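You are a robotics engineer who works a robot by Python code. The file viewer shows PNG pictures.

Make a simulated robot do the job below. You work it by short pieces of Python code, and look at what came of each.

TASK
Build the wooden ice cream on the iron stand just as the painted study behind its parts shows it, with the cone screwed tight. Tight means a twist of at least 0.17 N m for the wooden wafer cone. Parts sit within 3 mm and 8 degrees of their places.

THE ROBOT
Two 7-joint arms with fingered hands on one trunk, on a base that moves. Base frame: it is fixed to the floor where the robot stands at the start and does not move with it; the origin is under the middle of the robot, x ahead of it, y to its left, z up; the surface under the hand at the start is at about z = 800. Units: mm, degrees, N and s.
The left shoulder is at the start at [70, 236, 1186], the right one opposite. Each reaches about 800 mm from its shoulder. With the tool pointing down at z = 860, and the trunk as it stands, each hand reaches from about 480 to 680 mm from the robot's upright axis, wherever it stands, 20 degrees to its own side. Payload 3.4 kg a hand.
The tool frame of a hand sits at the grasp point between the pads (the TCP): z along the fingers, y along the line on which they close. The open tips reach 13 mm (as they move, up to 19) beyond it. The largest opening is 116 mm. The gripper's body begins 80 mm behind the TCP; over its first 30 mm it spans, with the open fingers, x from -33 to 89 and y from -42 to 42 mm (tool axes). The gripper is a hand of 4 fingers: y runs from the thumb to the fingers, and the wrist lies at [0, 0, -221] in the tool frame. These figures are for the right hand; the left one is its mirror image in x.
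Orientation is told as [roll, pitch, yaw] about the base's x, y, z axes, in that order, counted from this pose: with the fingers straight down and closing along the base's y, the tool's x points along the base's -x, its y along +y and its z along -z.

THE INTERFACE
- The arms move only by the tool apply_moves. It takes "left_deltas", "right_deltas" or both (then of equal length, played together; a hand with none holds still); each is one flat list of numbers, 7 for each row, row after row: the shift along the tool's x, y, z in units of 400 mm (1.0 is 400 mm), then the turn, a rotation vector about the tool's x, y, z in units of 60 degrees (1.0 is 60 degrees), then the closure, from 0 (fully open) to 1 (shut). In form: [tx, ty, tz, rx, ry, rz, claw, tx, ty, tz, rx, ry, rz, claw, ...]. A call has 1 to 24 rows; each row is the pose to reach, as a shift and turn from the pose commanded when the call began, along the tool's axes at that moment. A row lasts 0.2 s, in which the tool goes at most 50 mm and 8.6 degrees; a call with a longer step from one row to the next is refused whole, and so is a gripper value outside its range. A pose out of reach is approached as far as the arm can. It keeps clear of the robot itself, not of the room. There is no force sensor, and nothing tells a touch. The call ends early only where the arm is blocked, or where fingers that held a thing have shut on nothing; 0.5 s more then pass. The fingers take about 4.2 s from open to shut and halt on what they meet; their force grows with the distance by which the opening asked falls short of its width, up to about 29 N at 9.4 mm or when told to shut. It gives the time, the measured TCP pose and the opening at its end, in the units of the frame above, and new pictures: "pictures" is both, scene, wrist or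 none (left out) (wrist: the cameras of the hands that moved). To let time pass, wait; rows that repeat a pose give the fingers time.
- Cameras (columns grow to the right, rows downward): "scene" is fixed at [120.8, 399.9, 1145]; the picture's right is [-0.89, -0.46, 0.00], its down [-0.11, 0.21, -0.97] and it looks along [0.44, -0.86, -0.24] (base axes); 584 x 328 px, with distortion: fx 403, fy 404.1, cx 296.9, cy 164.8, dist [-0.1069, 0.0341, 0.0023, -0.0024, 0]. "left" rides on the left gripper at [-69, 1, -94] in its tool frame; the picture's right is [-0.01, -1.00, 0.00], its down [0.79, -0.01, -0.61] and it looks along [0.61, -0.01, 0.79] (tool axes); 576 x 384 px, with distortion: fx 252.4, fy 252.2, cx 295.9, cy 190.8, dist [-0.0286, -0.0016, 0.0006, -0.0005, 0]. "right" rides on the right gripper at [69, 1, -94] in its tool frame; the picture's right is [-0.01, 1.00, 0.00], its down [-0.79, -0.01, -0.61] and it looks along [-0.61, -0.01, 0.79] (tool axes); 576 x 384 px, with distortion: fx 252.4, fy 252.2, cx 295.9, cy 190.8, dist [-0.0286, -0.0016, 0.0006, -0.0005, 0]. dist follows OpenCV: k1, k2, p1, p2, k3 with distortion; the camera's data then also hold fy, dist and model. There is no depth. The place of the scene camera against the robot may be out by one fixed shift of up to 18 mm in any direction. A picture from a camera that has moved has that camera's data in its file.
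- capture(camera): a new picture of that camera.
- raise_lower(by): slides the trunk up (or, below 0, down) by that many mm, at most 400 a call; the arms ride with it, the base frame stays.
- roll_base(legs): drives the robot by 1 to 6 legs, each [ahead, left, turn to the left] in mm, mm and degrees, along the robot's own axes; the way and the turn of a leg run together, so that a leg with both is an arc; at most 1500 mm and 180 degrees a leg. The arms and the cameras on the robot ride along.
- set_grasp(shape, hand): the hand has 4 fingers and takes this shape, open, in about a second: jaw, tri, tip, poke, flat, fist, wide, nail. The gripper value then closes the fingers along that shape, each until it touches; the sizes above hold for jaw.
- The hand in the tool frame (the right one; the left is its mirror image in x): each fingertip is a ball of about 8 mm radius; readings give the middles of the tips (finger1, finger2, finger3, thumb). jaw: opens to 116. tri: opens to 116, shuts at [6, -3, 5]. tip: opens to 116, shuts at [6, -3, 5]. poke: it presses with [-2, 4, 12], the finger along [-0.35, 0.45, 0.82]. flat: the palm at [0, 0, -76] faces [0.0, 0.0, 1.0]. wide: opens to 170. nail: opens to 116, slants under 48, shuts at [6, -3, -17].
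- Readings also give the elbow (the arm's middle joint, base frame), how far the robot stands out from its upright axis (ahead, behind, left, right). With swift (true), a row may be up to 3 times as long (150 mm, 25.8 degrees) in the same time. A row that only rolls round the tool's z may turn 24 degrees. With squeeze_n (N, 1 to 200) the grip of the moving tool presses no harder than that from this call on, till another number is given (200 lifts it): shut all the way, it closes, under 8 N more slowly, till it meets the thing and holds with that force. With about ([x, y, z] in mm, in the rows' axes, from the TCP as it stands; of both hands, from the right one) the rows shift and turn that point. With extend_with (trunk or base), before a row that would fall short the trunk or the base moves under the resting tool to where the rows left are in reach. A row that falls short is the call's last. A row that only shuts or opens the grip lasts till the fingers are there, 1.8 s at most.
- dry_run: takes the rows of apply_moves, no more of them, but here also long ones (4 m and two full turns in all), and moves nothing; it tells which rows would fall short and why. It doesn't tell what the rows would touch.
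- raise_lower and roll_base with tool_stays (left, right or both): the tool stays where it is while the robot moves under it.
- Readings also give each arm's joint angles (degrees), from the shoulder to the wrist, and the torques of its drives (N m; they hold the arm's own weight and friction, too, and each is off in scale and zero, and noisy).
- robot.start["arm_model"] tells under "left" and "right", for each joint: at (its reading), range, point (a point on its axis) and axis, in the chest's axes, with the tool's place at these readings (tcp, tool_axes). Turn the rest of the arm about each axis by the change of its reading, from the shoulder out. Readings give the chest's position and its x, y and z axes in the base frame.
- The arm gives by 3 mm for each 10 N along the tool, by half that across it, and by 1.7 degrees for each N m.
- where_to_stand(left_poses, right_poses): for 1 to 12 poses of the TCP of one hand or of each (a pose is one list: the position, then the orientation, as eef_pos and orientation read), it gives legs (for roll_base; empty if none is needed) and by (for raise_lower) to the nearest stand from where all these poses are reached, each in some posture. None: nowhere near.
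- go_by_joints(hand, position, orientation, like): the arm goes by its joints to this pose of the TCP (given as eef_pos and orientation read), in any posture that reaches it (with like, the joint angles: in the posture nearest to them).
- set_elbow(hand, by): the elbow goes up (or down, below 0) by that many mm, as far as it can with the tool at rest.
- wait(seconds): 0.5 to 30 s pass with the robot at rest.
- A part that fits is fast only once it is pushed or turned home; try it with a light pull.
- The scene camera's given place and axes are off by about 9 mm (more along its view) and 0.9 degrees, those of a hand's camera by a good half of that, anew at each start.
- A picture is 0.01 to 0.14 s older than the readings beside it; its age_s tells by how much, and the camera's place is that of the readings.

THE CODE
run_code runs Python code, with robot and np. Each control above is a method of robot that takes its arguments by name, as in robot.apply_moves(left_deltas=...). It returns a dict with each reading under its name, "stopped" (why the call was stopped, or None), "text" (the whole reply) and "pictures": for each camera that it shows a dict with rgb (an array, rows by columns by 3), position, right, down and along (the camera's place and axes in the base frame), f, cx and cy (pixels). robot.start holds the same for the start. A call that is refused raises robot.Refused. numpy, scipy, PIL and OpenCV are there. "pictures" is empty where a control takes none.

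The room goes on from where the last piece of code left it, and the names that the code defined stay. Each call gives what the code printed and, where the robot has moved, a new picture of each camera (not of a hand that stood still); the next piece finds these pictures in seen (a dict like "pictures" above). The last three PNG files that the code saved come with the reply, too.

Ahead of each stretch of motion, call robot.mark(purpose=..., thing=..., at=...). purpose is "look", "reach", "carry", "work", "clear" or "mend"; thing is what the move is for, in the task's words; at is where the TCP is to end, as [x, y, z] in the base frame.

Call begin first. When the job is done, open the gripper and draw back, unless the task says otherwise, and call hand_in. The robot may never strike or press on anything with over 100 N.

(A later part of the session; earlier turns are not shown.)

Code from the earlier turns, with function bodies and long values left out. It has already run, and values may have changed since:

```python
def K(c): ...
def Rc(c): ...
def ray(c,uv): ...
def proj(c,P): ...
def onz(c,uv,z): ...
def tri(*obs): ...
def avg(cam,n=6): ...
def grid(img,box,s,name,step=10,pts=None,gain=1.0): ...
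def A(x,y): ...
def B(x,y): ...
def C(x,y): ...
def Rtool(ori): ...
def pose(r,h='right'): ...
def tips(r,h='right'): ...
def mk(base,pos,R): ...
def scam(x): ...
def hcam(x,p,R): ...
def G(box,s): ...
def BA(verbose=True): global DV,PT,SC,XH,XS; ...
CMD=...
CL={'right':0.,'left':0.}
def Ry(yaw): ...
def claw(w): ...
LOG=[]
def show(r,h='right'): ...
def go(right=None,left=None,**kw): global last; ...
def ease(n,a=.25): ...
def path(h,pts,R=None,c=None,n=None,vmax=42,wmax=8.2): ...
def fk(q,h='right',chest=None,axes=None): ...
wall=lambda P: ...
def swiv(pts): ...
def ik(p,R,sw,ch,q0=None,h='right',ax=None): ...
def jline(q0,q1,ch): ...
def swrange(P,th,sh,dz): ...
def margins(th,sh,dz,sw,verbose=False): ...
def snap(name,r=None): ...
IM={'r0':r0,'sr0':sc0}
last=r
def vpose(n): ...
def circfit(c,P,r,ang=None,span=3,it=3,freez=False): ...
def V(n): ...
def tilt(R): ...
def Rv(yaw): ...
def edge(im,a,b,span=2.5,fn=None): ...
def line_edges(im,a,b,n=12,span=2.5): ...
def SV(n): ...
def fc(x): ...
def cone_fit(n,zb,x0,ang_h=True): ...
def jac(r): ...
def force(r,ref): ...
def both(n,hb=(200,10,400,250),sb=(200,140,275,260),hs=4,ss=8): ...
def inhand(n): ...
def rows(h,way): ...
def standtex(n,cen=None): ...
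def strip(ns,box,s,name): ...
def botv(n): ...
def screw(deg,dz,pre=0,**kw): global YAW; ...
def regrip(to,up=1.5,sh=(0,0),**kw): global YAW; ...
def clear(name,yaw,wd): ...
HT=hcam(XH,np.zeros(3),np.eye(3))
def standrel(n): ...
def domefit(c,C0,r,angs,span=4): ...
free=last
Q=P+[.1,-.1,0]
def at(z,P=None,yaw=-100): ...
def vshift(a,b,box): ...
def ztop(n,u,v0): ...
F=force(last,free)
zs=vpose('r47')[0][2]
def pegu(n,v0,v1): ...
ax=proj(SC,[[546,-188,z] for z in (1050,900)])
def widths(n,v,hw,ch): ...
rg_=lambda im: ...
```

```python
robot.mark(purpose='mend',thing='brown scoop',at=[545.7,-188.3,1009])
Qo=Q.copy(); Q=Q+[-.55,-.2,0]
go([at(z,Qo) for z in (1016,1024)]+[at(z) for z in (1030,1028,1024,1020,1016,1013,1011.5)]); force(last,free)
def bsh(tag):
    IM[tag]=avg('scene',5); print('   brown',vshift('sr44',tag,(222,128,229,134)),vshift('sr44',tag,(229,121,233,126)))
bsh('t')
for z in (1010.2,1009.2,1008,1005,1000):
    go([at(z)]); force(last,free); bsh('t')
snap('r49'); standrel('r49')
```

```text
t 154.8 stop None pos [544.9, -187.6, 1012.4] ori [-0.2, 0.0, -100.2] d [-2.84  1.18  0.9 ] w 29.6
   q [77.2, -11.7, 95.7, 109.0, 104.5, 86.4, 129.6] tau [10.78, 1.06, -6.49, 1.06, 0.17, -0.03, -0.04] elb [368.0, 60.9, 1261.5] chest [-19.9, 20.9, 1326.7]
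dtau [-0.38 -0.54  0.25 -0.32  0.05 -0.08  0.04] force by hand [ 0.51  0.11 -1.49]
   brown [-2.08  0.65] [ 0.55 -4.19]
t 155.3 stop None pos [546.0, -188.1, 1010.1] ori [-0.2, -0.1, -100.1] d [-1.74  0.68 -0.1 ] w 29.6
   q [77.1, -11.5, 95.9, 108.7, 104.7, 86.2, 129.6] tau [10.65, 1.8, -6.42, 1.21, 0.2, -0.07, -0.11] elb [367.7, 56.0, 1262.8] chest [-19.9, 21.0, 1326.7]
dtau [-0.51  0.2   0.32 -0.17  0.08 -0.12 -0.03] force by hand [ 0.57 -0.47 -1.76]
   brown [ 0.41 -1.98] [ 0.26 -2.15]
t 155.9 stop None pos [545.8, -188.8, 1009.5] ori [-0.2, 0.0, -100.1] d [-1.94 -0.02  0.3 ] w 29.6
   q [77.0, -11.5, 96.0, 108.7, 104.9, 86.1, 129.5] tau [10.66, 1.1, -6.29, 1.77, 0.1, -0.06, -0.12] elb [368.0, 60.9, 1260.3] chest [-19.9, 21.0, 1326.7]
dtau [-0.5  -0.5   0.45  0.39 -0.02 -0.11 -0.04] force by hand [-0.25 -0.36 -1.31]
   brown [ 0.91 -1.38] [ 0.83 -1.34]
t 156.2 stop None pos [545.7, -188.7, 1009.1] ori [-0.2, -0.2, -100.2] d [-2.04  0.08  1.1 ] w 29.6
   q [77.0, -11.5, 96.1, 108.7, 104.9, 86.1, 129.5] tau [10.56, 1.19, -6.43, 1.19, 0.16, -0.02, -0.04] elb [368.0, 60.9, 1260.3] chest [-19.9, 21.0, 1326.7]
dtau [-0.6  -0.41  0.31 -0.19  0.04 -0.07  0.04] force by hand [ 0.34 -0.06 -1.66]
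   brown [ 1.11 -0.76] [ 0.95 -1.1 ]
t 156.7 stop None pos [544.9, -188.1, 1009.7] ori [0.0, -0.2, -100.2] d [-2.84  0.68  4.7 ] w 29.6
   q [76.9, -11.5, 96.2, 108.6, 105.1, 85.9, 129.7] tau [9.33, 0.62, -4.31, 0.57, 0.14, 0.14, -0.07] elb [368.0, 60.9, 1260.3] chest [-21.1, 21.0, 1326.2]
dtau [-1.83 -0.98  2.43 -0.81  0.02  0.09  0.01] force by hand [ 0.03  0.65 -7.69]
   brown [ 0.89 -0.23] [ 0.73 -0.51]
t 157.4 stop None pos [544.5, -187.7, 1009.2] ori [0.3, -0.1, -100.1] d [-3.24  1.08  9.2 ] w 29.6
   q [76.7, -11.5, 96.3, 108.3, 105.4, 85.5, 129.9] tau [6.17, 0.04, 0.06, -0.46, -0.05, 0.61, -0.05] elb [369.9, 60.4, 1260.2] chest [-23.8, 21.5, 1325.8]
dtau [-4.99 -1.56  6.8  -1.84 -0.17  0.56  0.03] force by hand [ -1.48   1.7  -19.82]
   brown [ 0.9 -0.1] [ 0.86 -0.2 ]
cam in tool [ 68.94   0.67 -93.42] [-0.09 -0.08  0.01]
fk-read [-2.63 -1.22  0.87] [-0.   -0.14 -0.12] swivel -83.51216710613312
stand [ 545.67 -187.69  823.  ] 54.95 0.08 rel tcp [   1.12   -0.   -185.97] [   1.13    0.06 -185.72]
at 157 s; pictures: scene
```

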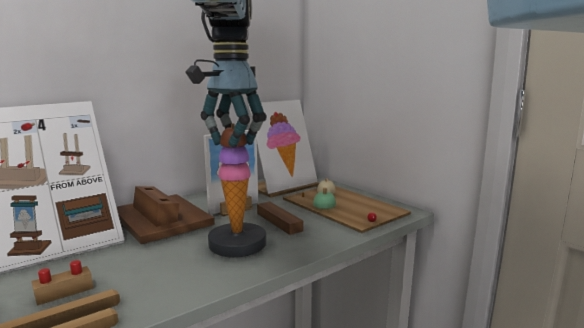

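```python
robot.mark(purpose='work',thing='brown scoop',at=[545.7,-188.3,1010])
go([at(z) for z in (1003,1006,1008,1009,1009.8)]); force(last,free); bsh('t1')
go([at(z) for z in (1010.4,1011.0)]); force(last,free); bsh('t2')
snap('r50'); standrel('r50')
```

```text
t 158.9 stop None pos [545.4, -189.8, 1010.8] ori [-0.2, 0.0, -100.1] d [-2.34 -1.02  1.  ] w 29.6
   q [77.1, -11.5, 96.0, 108.7, 104.7, 86.1, 129.5] tau [11.47, 1.95, -6.75, 1.12, 0.09, 0.03, -0.07] elb [370.6, 59.8, 1263.3] chest [-19.6, 21.2, 1325.5]
dtau [ 0.31  0.35 -0.01 -0.26 -0.03 -0.02  0.01] force by hand [ 0.23 -0.05  0.04]
   brown [ 0.85 -1.67] [ 0.79 -1.96]
t 159.7 stop None pos [546.0, -189.6, 1012.8] ori [-0.2, -0.1, -100.2] d [-1.74 -0.82  1.8 ] w 29.6
   q [77.2, -11.5, 95.9, 108.7, 104.6, 86.2, 129.6] tau [11.76, 0.81, -7.12, 1.49, 0.05, 0.11, -0.05] elb [370.6, 59.8, 1263.3] chest [-19.5, 21.1, 1325.5]
dtau [ 0.6  -0.79 -0.38  0.11 -0.07  0.06  0.03] force by hand [-0.37  0.67  1.75]
   brown [ 0.29 -2.29] [ 0.3  -2.45]
cam in tool [ 70.03   0.15 -92.52] [ 0.04 -0.06 -0.08]
fk-read [-2.27  0.58  0.31] [ 0.1  -0.17  0.04] swivel -83.63996504890277
stand [ 545.8  -188.89  823.  ] 55.01 0.09 rel tcp [  -0.04    0.17 -188.81] [  -0.05    0.16 -188.86]
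at 160 s; pictures: scene, right
```

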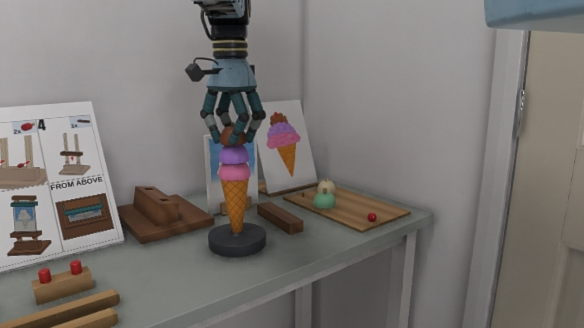

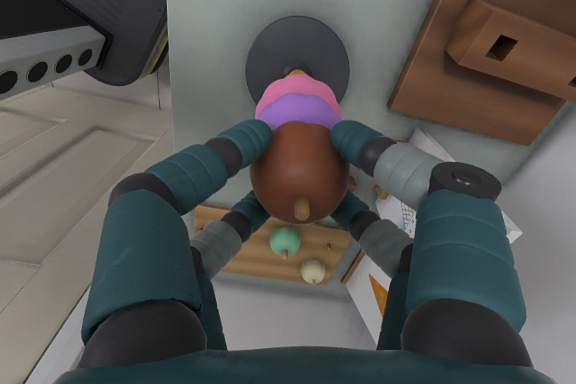

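```python
robot.mark(purpose='work',thing='brown scoop',at=[545.7,-188.3,1009])
Q=Q+[.3,.2,0]
go([at(z) for z in (1008,1004,1001)]); force(last,free)
go([at(z) for z in (1004,1007)]+[(at(1007)[0],Rv(-100),claw(56))]); bsh('t3')
robot.mark(purpose='reach',thing='purple scoop',at=[545.8,-188,980])
w=path('right',[at(979)[0]],Rv(-100),claw(56),n=4); w+=[(w[-1][0],w[-1][1],1.)]
go(w,squeeze_n=10); snap('r51'); standrel('r51'); force(last,free); print(last['right_fingertips'])
robot.mark(purpose='work',thing='purple scoop',at=[545.8,-188,982])
go([at(z) for z in (980,981,981.8)]); force(last,free); snap('r52'); standrel('r52')
strip(['t3','sr51','sr52'],(205,112,260,192),9,'b.png')
```

```text
t 160.5 stop None pos [544.1, -187.5, 1009.2] ori [0.2, -0.2, -100.2] d [-3.94  1.08  8.2 ] w 29.6
   q [76.8, -11.5, 96.4, 108.4, 105.3, 85.5, 129.7] tau [6.71, -0.25, -0.93, -0.18, 0.01, 0.46, -0.05] elb [368.3, 60.0, 1260.7] chest [-23.1, 22.2, 1326.1]
dtau [-4.45 -1.85  5.81 -1.56 -0.11  0.41  0.03] force by hand [ -1.07   1.5  -17.33]
t 162.2 stop None pos [545.7, -187.1, 1007.0] ori [-0.2, 0.0, -100.1] d [-2.34  1.48  0.  ] w 56.1
   q [77.0, -11.6, 96.3, 108.6, 104.9, 85.8, 129.7] tau [11.14, 1.75, -6.73, 1.08, 0.1, 0.04, -0.06] elb [372.1, 58.9, 1262.8] chest [-19.4, 19.7, 1326.6]
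   brown [-4.37  9.68] [6.81 6.78]
t 164.8 stop None pos [546.3, -187.8, 979.5] ori [-0.2, -0.1, -100.3] d [-1.74  0.78  0.5 ] w 38.0
   q [74.7, -11.1, 99.2, 106.5, 107.9, 83.0, 130.3] tau [11.3, 1.22, -6.75, 1.68, 0.08, 0.09, -0.09] elb [369.1, 56.2, 1247.9] chest [-19.2, 19.6, 1326.6]
cam in tool [ 69.49   0.42 -95.22] [ 0.06 -0.04 -0.22]
fk-read [-2.91 -2.65  3.07] [ 0.07 -0.12  0.07] swivel -83.68357253308503
stand [ 546.81 -187.6   823.  ] 54.86 0.09 rel tcp [   0.5    -0.23 -157.55] [   0.53   -0.06 -156.91]
dtau [ 0.14 -0.38 -0.01  0.3  -0.04  0.04 -0.01] force by hand [-0.47  0.21  0.66]
[[19.0, 25.6, 4.0], [-18.4, 25.7, 4.3], [-18.9, -26.1, 3.8], [18.9, -25.1, 3.7]]
t 165.6 stop None pos [544.9, -188.0, 981.1] ori [-0.2, 0.0, -100.3] d [-3.14  0.58 -0.7 ] w 38.0
   q [74.9, -11.2, 99.1, 106.6, 107.7, 83.2, 130.3] tau [11.66, 1.16, -7.1, 1.86, -0.01, 0.13, -0.09] elb [366.9, 57.7, 1249.0] chest [-19.3, 19.6, 1326.6]
dtau [ 0.5  -0.44 -0.36  0.48 -0.13  0.08 -0.01] force by hand [-0.87  0.32  2.19]
cam in tool [ 69.6    1.25 -94.2 ] [ 0.03 -0.16 -0.19]
fk-read [-1.62 -1.35  2.95] [ 0.09 -0.05  0.12] swivel -83.7920895320254
stand [ 545.76 -188.    823.  ] 54.81 0.07 rel tcp [   0.43   -0.42 -158.91] [   0.47   -0.19 -158.03]
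at 166 s; pictures: scene, right, b.png
```

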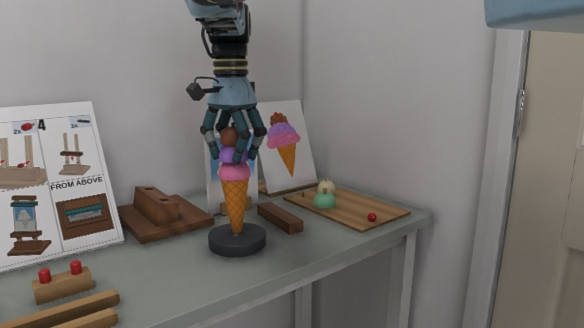

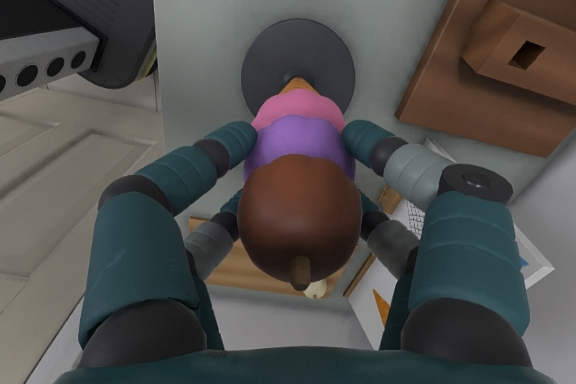

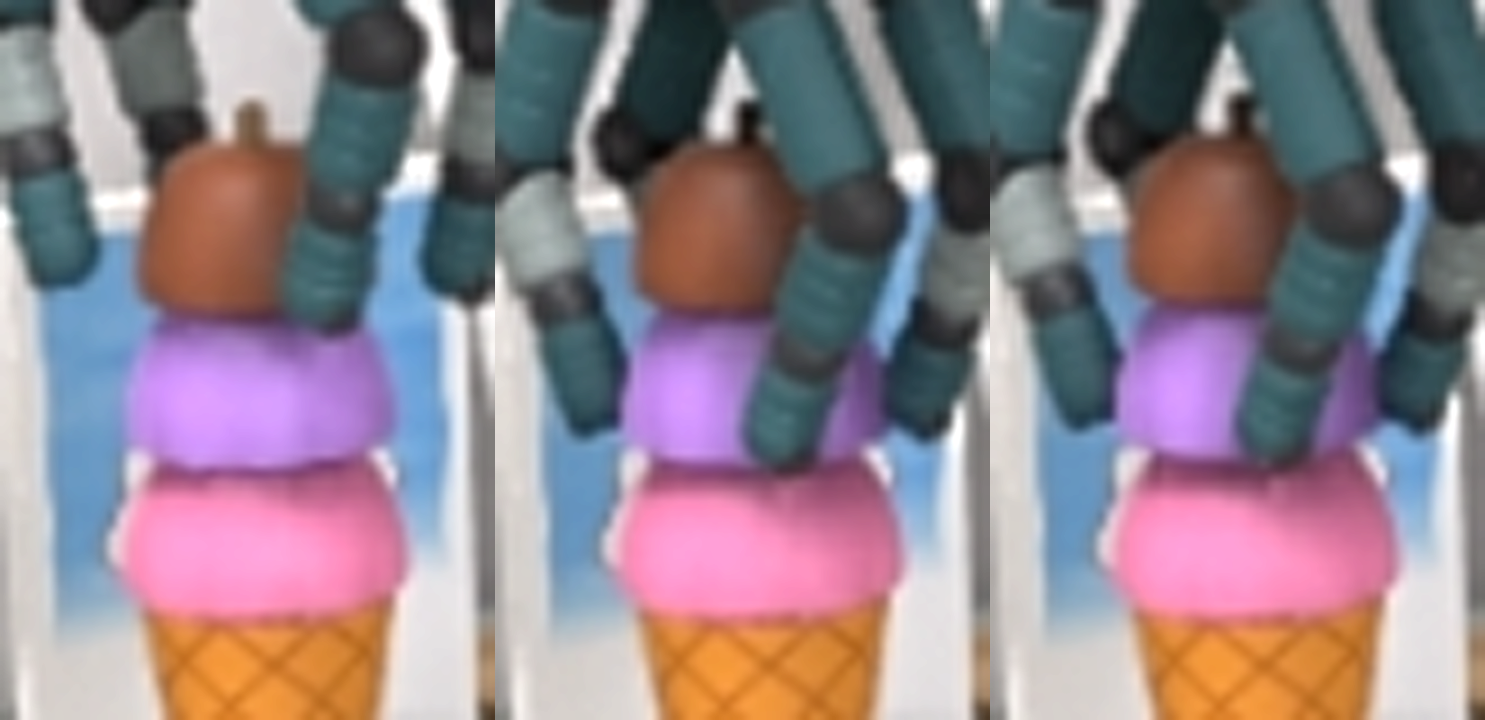

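```python
robot.mark(purpose='work',thing='purple scoop',at=[545.8,-188,980])
go([at(z) for z in (979.5,976.5,973.5)],squeeze_n=18); force(last,free)
robot.mark(purpose='clear',thing='purple scoop',at=[545.8,-188,1064])
w=[at(976.5),at(978.5),(at(978.5)[0],Rv(-100),claw(58))]+[(at(z)[0],Rv(-100),claw(58)) for z in (988,1008,1032,1053,1063)]
go(w); snap('r53'); standrel('r53')
robot.mark(purpose='reach',thing='cherry',at=[347,-402.5,822])
r=robot.set_grasp(shape='tri',hand='right'); last=r; CL['right']=0; show(r); print(r['right_fingertips']); snap('r54')
grid(IM['r53']['rgb'],(220,0,380,190),6,'a.png',10,gain=1.5)
grid(IM['sr54']['rgb'],(190,70,275,190),9,'b.png',5,gain=1.5)
```

```text
t 166.6 stop None pos [545.0, -188.8, 979.6] ori [-0.1, -0.1, -100.2] d [-3.04 -0.22  6.1 ] w 36.5
   q [74.6, -10.9, 99.4, 106.1, 108.1, 82.6, 130.4] tau [9.04, 0.36, -3.57, 0.89, 0.08, 0.19, -0.06] elb [369.4, 52.5, 1249.1] chest [-22.6, 22.6, 1325.7]
dtau [-2.12 -1.24  3.17 -0.49 -0.04  0.14  0.02] force by hand [-0.8   0.58 -8.91]
t 169.6 stop None pos [545.2, -186.9, 1063.7] ori [-0.3, 0.0, -100.1] d [-2.84  1.68  0.7 ] w 58.2
   q [82.1, -11.9, 90.7, 111.2, 98.1, 90.7, 128.6] tau [11.69, 1.12, -6.88, 0.54, 0.05, 0.13, -0.05] elb [371.6, 62.2, 1288.9] chest [-20.6, 20.7, 1325.0]
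cam in tool [ 69.4    1.36 -94.41] [-0.22 -0.19 -0.04]
fk-read [-2.86 -1.61  1.31] [ 0.05 -0.3  -0.02] swivel -84.51363311399201
stand [ 545.57 -186.83  823.  ] 54.87 0.08 rel tcp [  -0.14   -0.15 -241.54] [  -0.11    0.01 -240.74]
t 170.5 stop None pos [545.1, -186.8, 1063.7] ori [-0.2, 0.0, -100.2] d [-2.94  1.78  0.7 ] w 114.6
   q [82.1, -11.8, 90.7, 111.1, 98.0, 90.7, 128.7] tau [11.34, 1.12, -6.7, 0.82, 0.1, 0.05, -0.07] elb [371.6, 62.2, 1288.9] chest [-20.7, 20.7, 1325.0]
[[19.4, 65.0, 4.8], [-18.7, 64.4, 4.9], [-18.6, -65.8, 4.9], [18.4, -66.2, 5.1]]
cam in tool [ 69.32   1.52 -94.41] [-0.09 -0.19 -0.14]
fk-read [-2.87 -2.24  1.3 ] [ 0.02 -0.11 -0.02] swivel -84.51014545969988
at 170 s; pictures: scene, right, a.png, b.png
```

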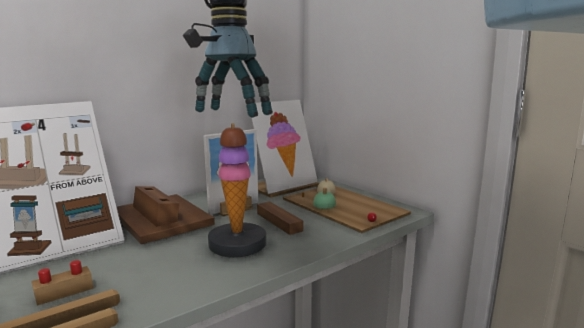

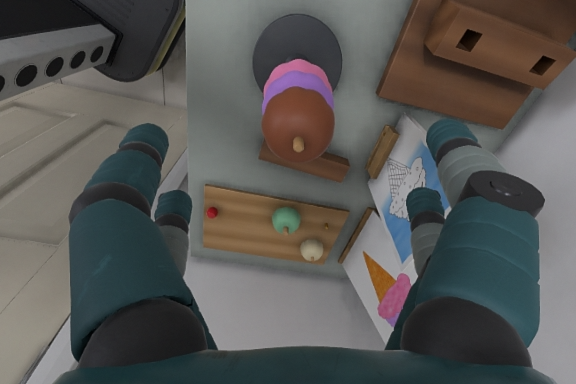

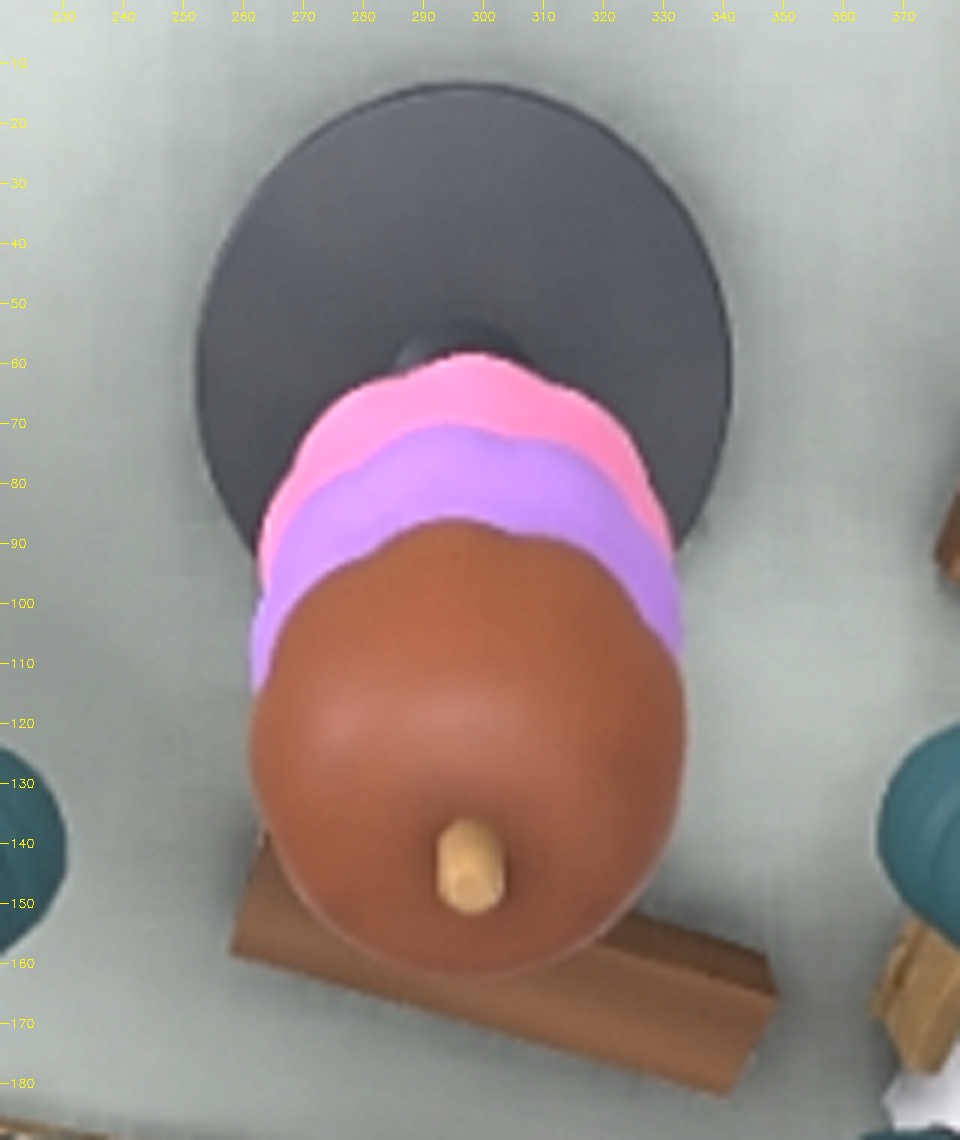

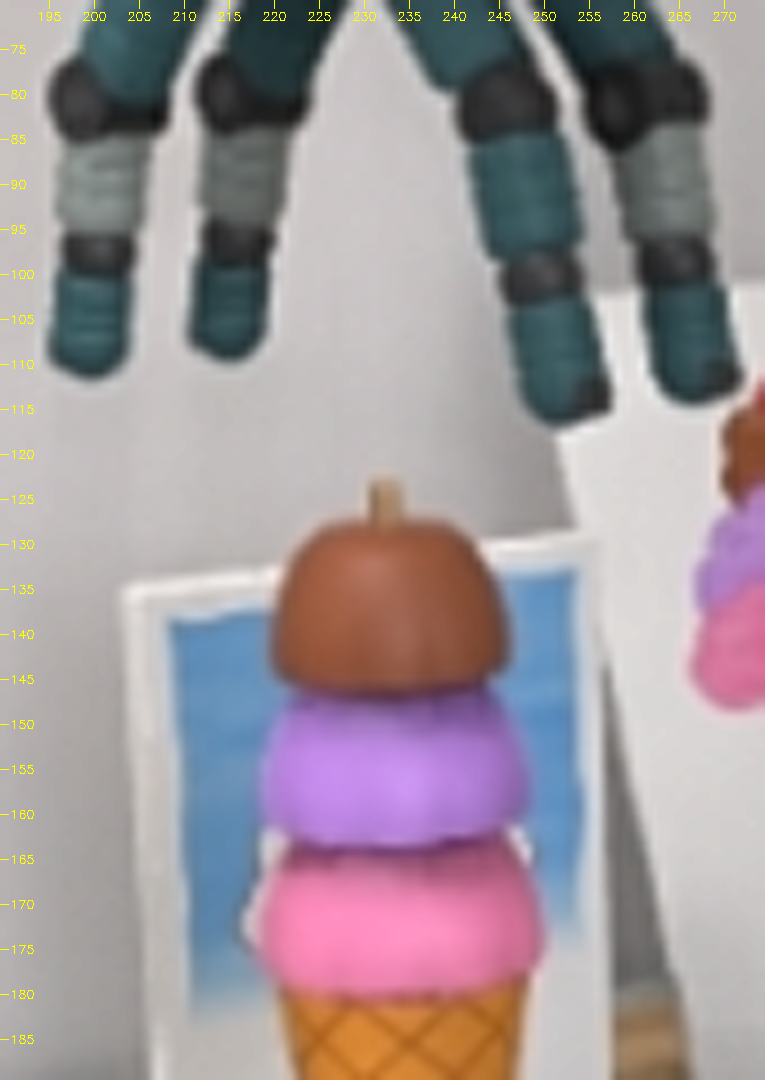

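```python
ga=G((220,0),6); gb=G((190,70),9)
pk=tri((V('r53'),ga(471,894)),(SC,gb(386,481))); print('brown peg',pk,'rel',pk[0]-vpose('r53')[0]); BP=pk[0]
OFF=np.array([-2.4,.8,.9])
tg=np.array([346.9,-402.5,848])-Rv(-100)@[6,-3,0]-OFF
w=path('right',[np.array([490,-255,1064]),tg+[3,3,70],tg],Rv(-100),claw(36),n=15)
d=robot.dry_run(right_deltas=rows('right',w+[(tg-[0,0,28],Rv(-100),0)])); print(d['text'],len(w))
if 'every row' in d['text']:
    robot.mark(purpose='reach',thing='cherry',at=[348.8,-409,822])
    go(w); snap('r55'); print(last['right_fingertips'],vpose('r55')[0])
    grid(IM['r55']['rgb'],(200,70,400,250),6,'a.png',10,gain=1.6,pts=np.r_[proj(V('r55'),[PT['cherry']]),proj(HT,last['right_fingertips'])])
    grid(IM['sr55']['rgb'],(330,150,410,235),11,'b.png',5,pts=proj(SC,tips(last)),gain=1.5)
```

```text
brown peg (array([ 545.59, -187.74, 1032.95]), array([0.21, 0.21])) rel [ -0.08  -0.91 -30.79]
every row is in reach
right fingertips at the last pose, as now bent (base frame): [[416.0, -402.0, 815.0], [409.0, -439.0, 815.0], [281.0, -417.0, 815.0], [287.0, -380.0, 815.0]] 15
t 174.1 stop None pos [348.5, -407.7, 847.8] ori [-0.2, 0.0, -100.2] d [-2.71  2.03  0.7 ] w 37.5
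   q [52.1, 25.3, 132.7, 98.9, 128.4, 75.4, 85.5] tau [3.92, 5.29, -5.46, 3.32, 0.11, -0.01, -0.05] elb [398.3, -126.4, 1164.0] chest [-21.9, 19.3, 1325.8]
cam in tool [ 67.28   2.6  -94.51] [ 0.02 -0.2  -0.14]
fk-read [-2.73 -2.26  0.97] [ 0.04 -0.18  0.08] swivel -72.97313035320238
[[18.6, 26.0, 4.2], [-18.9, 25.5, 4.3], [-19.0, -26.0, 5.7], [18.6, -25.9, 4.0]] [ 349.33 -408.78  847.89]
at 174 s; pictures: scene, right, a.png, b.png
```

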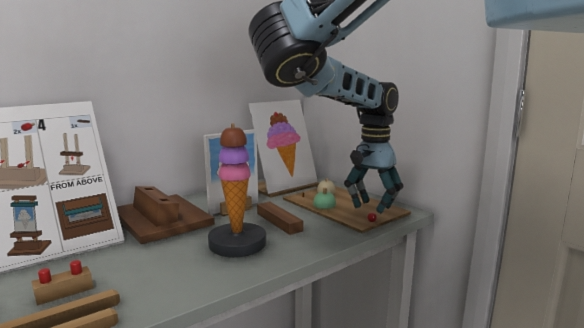

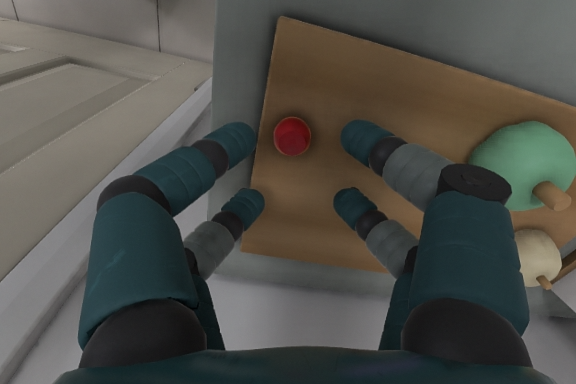

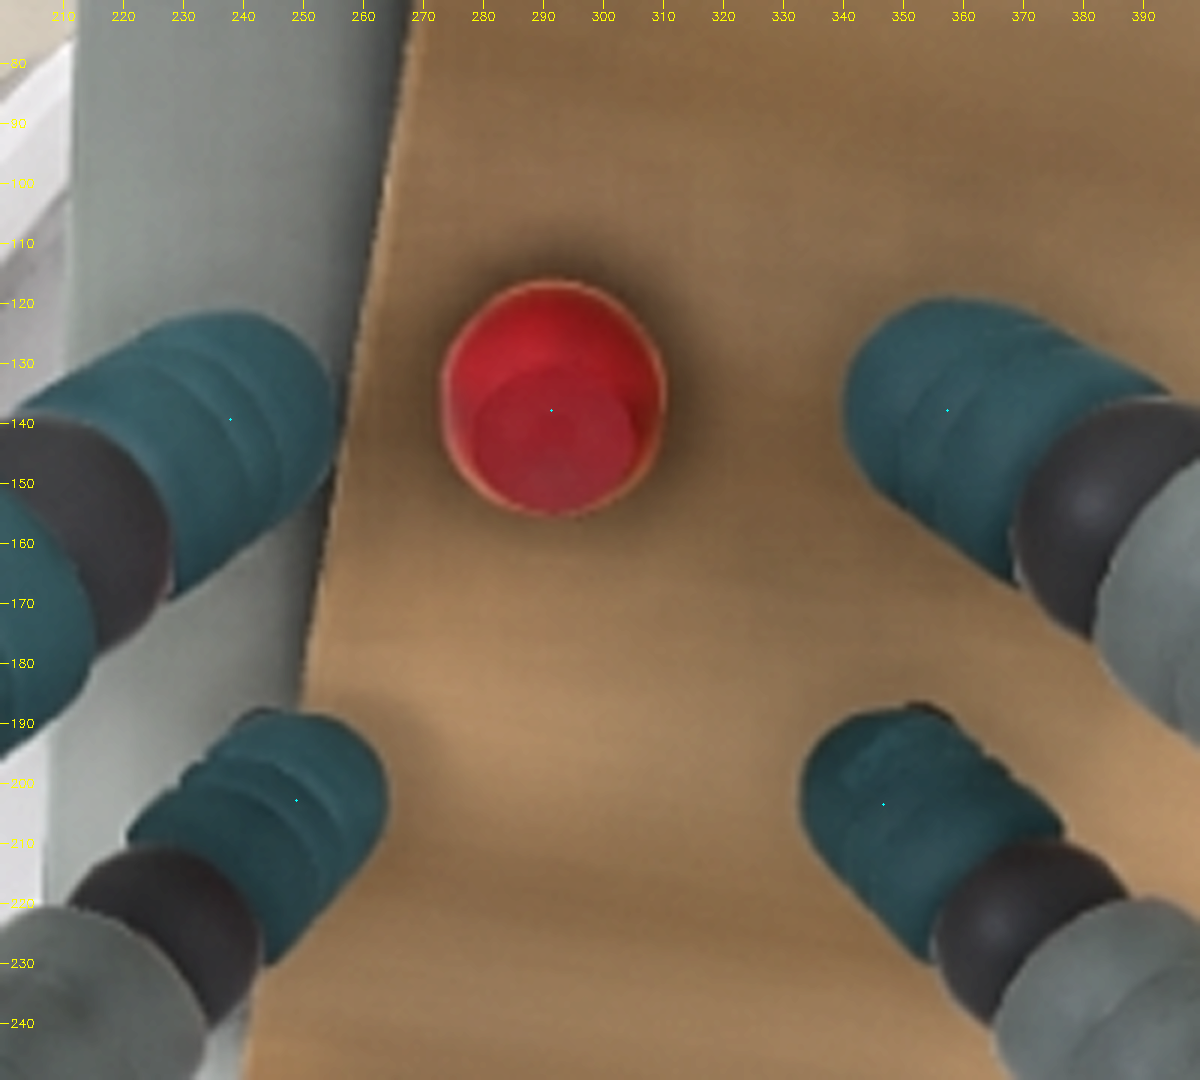

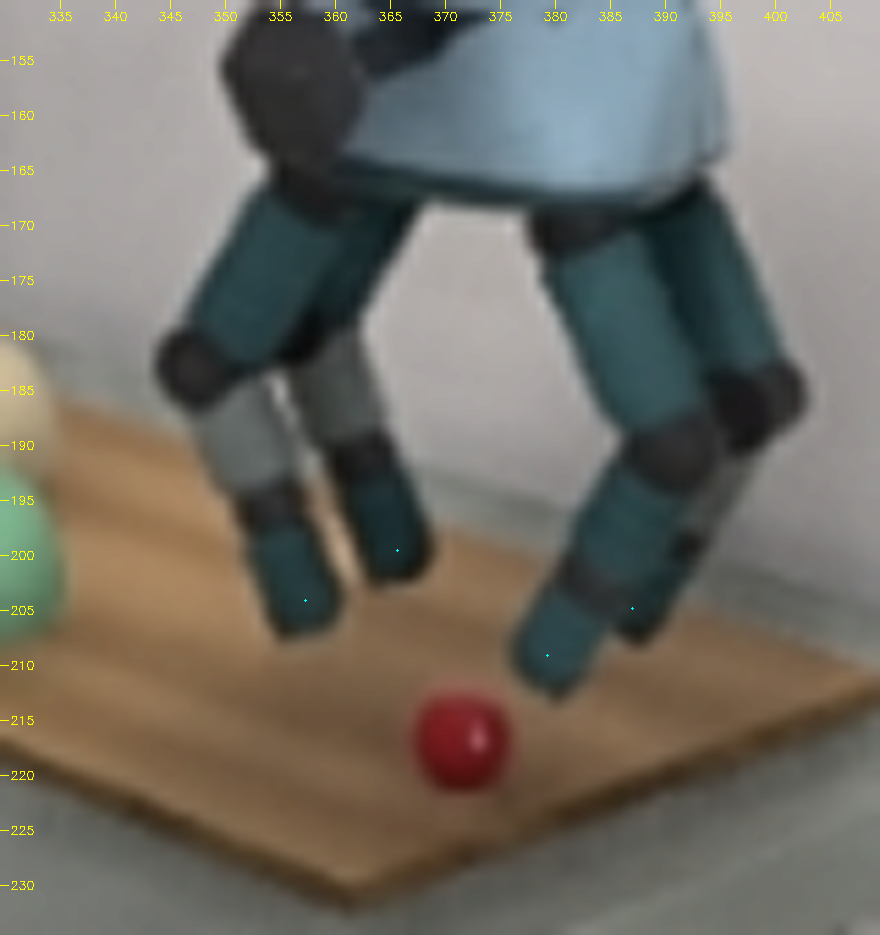

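```python
ga=G((200,70),6); g23=G((0,20),10); g0=G((220,15),8)
T=tri((V('r55'),ga(554,437)),(V('r23'),g23(289,368)),(V('r0'),g0(957,460))); print('top',T)
p,R=vpose('r55'); h=V('r55')
for z in (823,824,825): print(circfit(h,onz(h,ga(554,437),z),7.2,span=1.5))
o,a,al,sd=domefit(h,PT['cherry'],10,np.r_[np.arange(-30,25,4),np.arange(155,210,4),np.arange(215,330,6)],span=3)
for z in (815,816,817): t=(z-o[2])/a[2]; print(o+a*t,t*np.sin(al),sd,(o+a*t-p)@R)
print(tri((h,ga(554,398)),(SC,(371.5,216.8))),p,CMD['right'][0])
```

```text
top (array([ 347.2 , -401.93,  824.83]), array([0.68, 0.68, 0.89]))
(array([ 347.23, -402.78,  823.  ]), np.float64(7.22), np.float64(0.19))
(array([ 347.35, -402.29,  824.  ]), np.float64(7.16), np.float64(0.19))
(array([ 347.46, -401.79,  825.  ]), np.float64(7.1), np.float64(0.2))
[ 347.08 -402.34  815.  ] 10.370401926008242 0.466653091865051 [ 5.98 -3.23 32.9 ]
[ 347.19 -401.88  816.  ] 10.290026632038913 0.466653091865051 [ 6.46 -3.21 31.9 ]
[ 347.3  -401.41  817.  ] 10.209651338069587 0.466653091865051 [ 6.93 -3.19 30.9 ]
(array([ 347.  , -401.62,  816.91]), array([0.53, 0.53])) [ 349.33 -408.78  847.89] [ 351.21 -409.73  847.1 ]
at 174 s; pictures: none, as the robot has not moved
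```

```python
P=CMD['right'][0]+Rv(-100)@[-12.2,-3.2,0]+[0,0,-26.6]
robot.mark(purpose='reach',thing='cherry',at=list(P+OFF))
go(path('right',[P+[0,0,16],P],Rv(-100),claw(28),n=5)); snap('r56'); print(last['right_fingertips'],vpose('r56')[0])
def cherry_top(n,guess):
    p,R=vpose(n); h=V(n); P,r,e=circfit(h,p+R@guess,7.12,span=3); return (P-p)@R,r,e
p,R=vpose('r56'); print(cherry_top('r56',np.array([18.7,0,p[2]-824.7])))
grid(IM['r56']['rgb'],(220,90,380,230),7,'a.png',10,gain=1.8,pts=np.r_[proj(HT,[[18.7,0,5],[18.7,0,-3.6]]),proj(HT,last['right_fingertips'])])
grid(IM['sr56']['rgb'],(330,160,410,235),11,'b.png',5,pts=proj(SC,tips(last)),gain=1.5)
```

```text
t 175.7 stop None pos [342.2, -420.0, 821.5] ori [-0.2, -0.1, -100.2] d [-3.74  1.19  1.02] w 27.0
   q [47.8, 27.4, 136.8, 92.5, 129.7, 72.4, 85.9] tau [3.43, 6.06, -4.31, 2.37, 0.09, 0.15, -0.1] elb [391.6, -139.0, 1155.0] chest [-22.3, 19.5, 1325.9]
cam in tool [ 69.21   1.82 -95.13] [-0.11 -0.06 -0.08]
fk-read [-2.7  -1.06  1.32] [ 0.12 -0.16  0.13] swivel -72.26275455251263
[[18.8, 20.7, 5.0], [-19.1, 21.3, 4.1], [-19.4, -22.0, 3.7], [17.1, -21.5, 5.1]] [ 342.86 -420.01  821.86]
(array([17.59,  0.76, -2.84]), np.float64(7.31), np.float64(0.15))
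at 176 s; pictures: scene, right, a.png, b.png
```

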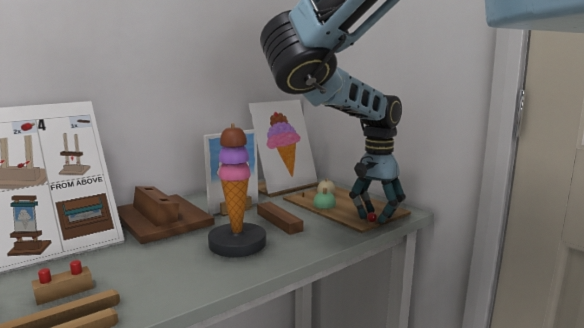

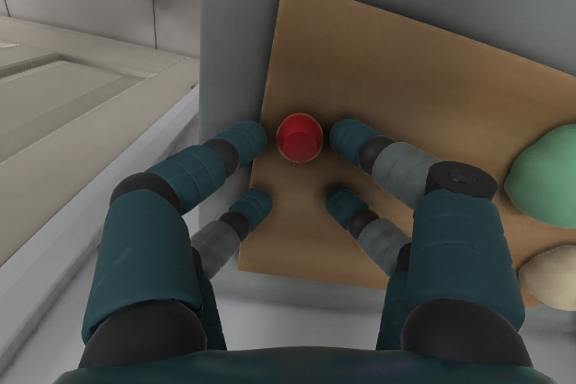

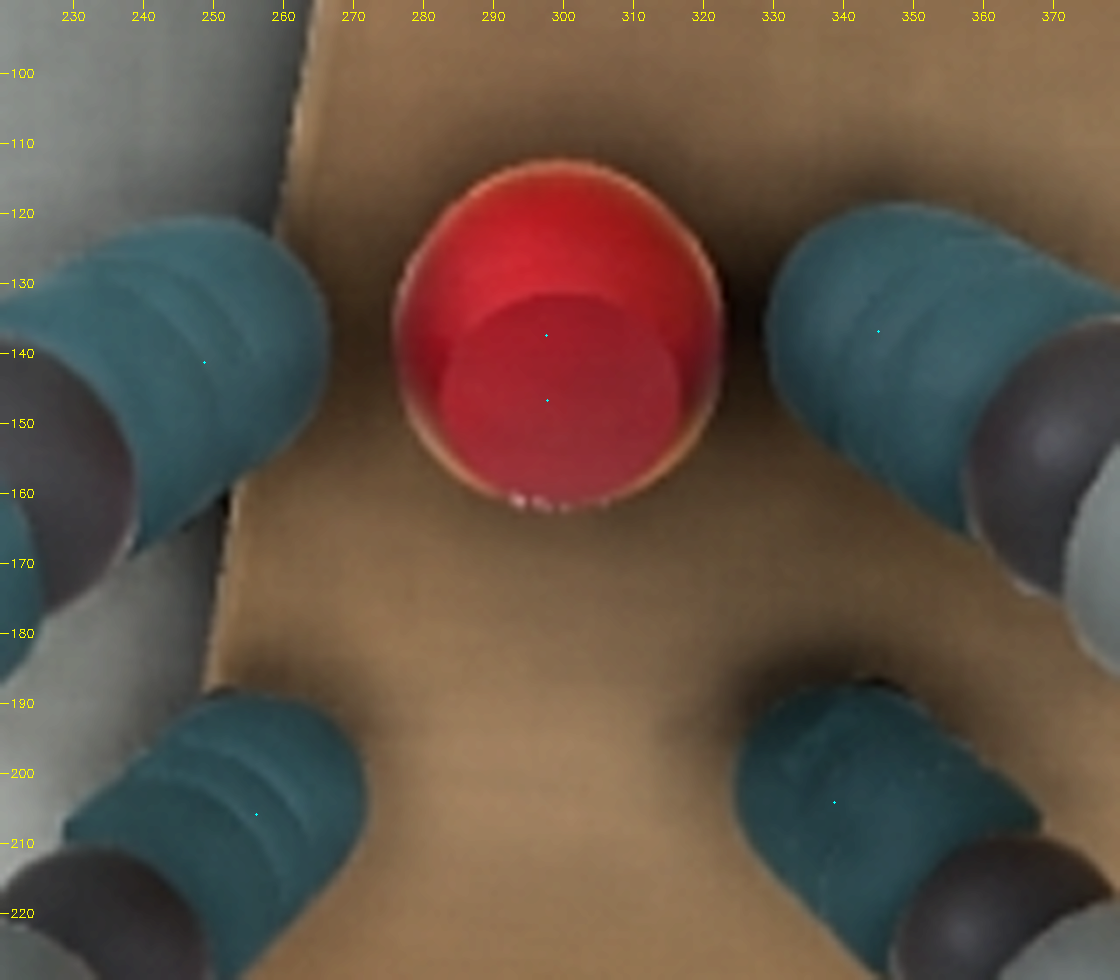

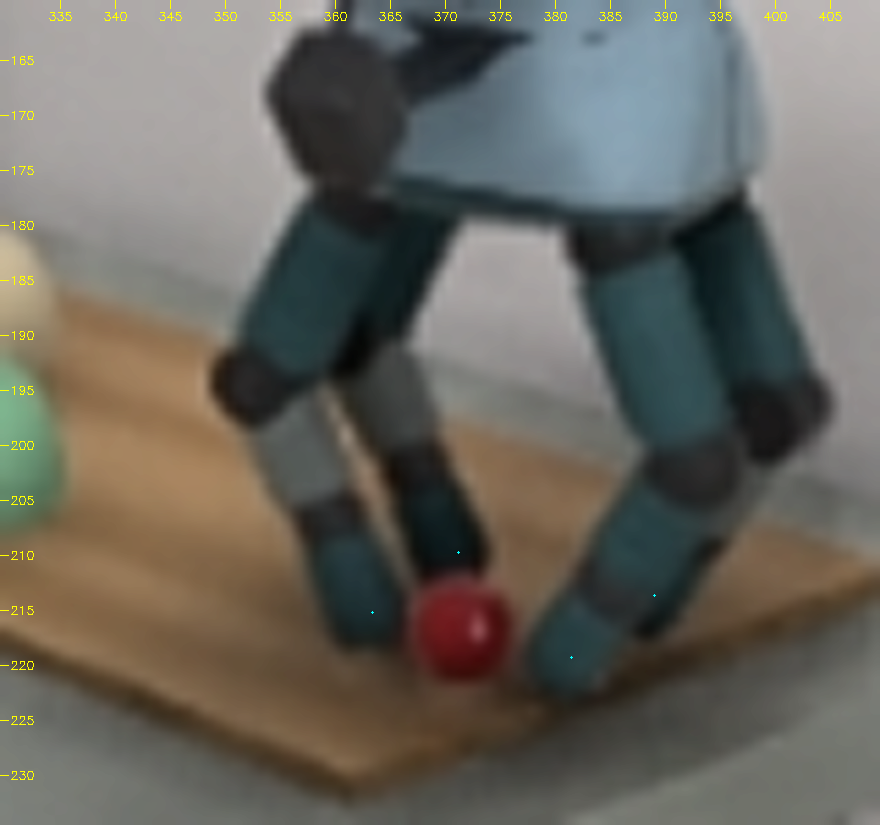

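```python
P=CMD['right'][0]+Rv(-100)@[-.2,.7,0]+[0,0,.3]
go([(P,Rv(-100),claw(28)),(P,Rv(-100),1.)],squeeze_n=6); snap('r57'); print(last['right_fingertips'],vpose('r57')[0])
print(cherry_top('r57',np.array([18.3,0,-3.4])))
grid(IM['r57']['rgb'],(220,90,380,230),7,'a.png',10,gain=1.8,pts=np.r_[proj(HT,[[18.7,0,5],[18.7,0,-3.6]]),proj(HT,last['right_fingertips'])])
grid(IM['sr57']['rgb'],(330,160,410,235),11,'b.png',5,pts=proj(SC,tips(last)),gain=1.5)
```

```text
t 178.0 stop None pos [342.6, -421.3, 822.3] ori [-0.2, 0.0, -100.2] d [-4.    0.21  1.52] w 11.2
   q [47.8, 27.5, 136.8, 92.4, 129.6, 72.4, 86.0] tau [3.3, 6.41, -5.12, 3.26, 0.07, 0.03, -0.09] elb [391.5, -139.2, 1152.8] chest [-21.9, 19.2, 1325.8]
cam in tool [ 70.79   1.77 -94.91] [-0.04  0.   -0.1 ]
fk-read [-2.65 -0.18  0.28] [ 0.07 -0.11  0.06] swivel -72.30748157902954
[[18.5, 15.0, 3.9], [-18.6, 4.2, 4.4], [-18.7, -7.8, 4.0], [18.2, -14.8, 4.2]] [ 343.36 -420.5   822.53]
(array([17.86,  0.29, -3.4 ]), np.float64(7.4), np.float64(0.13))
at 178 s; pictures: scene, right, a.png, b.png
```

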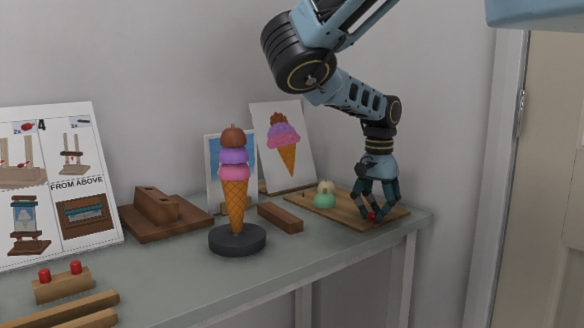

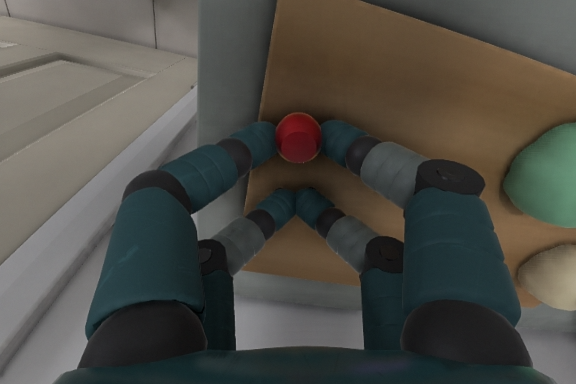

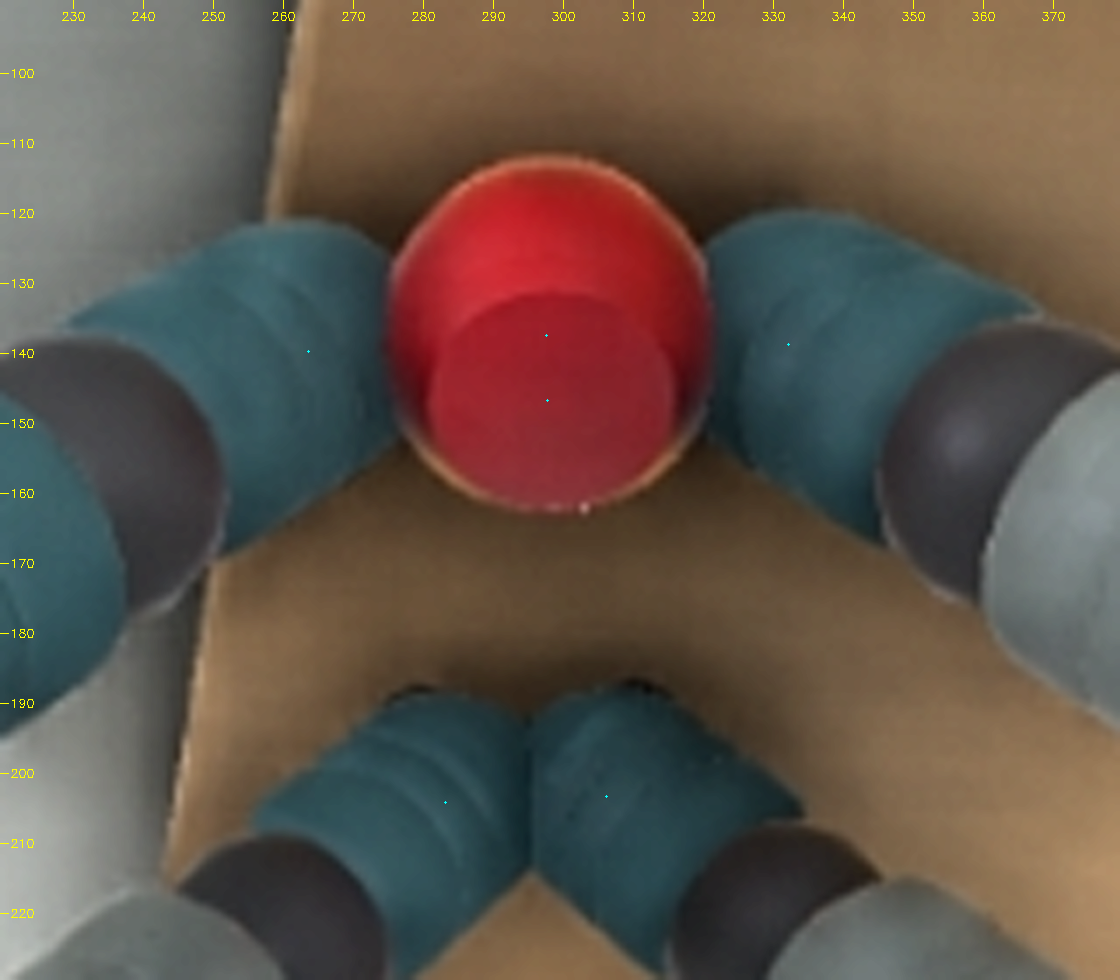

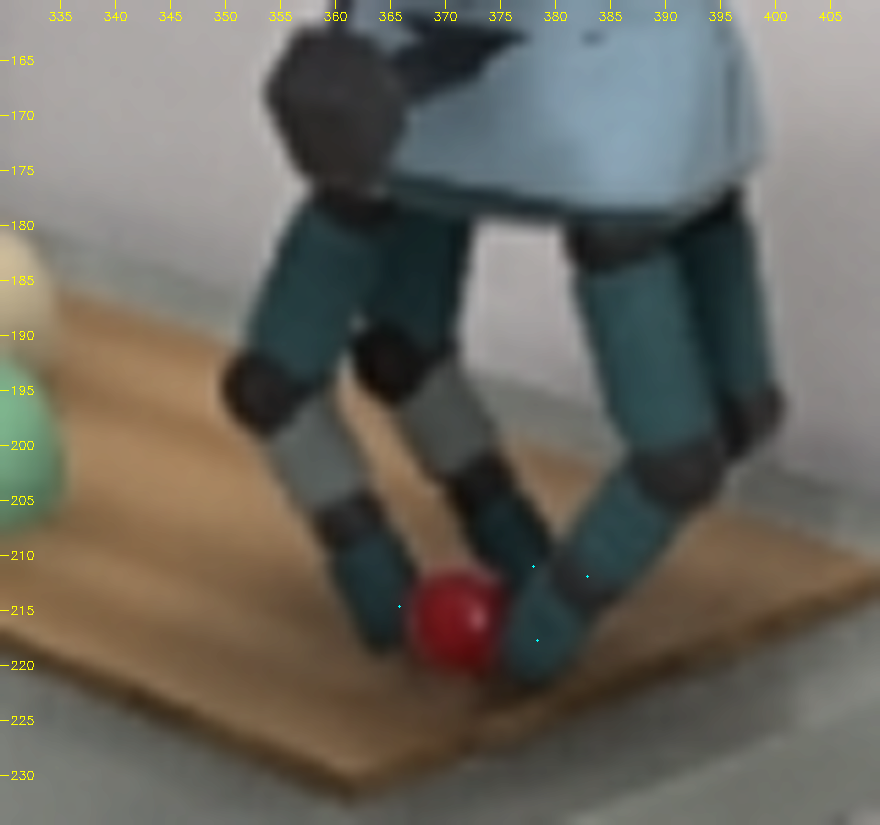

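```python
YC=-112
tg=np.array([547.95,-189.0,1051.])-Rv(YC)@[18.2,.3,0]
P=CMD['right'][0].copy()
w=path('right',[P+[0,0,160],[485,-290,1090],tg+[0,0,28],tg],Rv(YC),1.,n=18)
d=robot.dry_run(right_deltas=rows('right',w)); print(d['text'],len(w))
if 'every row' in d['text']:
    robot.mark(purpose='carry',thing='cherry',at=list(tg+OFF-[0,0,14]))
    go(w); snap('r58'); print(last['right_fingertips'],vpose('r58')[0],tilt(vpose('r58')[1]))
    print(cherry_top('r58',np.array([18.3,0,-4])))
    grid(IM['r58']['rgb'],(220,20,380,200),6,'a.png',10,gain=1.6)
    grid(IM['sr58']['rgb'],(205,90,265,150),16,'b.png',5,gain=1.5)
```

```text
every row is in reach
right fingertips at the last pose, as now bent (base frame): [[559.0, -193.0, 1048.0], [535.0, -224.0, 1047.0], [524.0, -220.0, 1048.0], [531.0, -183.0, 1048.0]] 18
t 182.1 stop None pos [538.5, -204.8, 1052.8] ori [0.0, 0.0, -112.2] d [-2.35  0.96  1.83] w 11.5
   q [78.8, -9.9, 90.7, 112.1, 101.5, 91.7, 137.8] tau [10.6, 0.9, -6.51, 1.32, 0.18, -0.03, -0.12] elb [375.3, 55.7, 1270.4] chest [-20.2, 21.3, 1326.7]
cam in tool [ 69.32  -0.85 -94.2 ] [-0.1  -0.02 -0.22]
fk-read [-3.15  0.25  2.39] [ 0.13 -0.26  0.1 ] swivel -81.72197967477345
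[[18.5, 15.0, 3.9], [-18.6, 4.2, 4.4], [-18.7, -7.8, 4.0], [18.2, -14.8, 4.2]] [ 537.97 -204.39 1052.69] [0.05 0.  ]
(array([18.35,  0.85, -4.  ]), np.float64(7.19), np.float64(0.08))
at 182 s; pictures: scene, right, a.png, b.png
```

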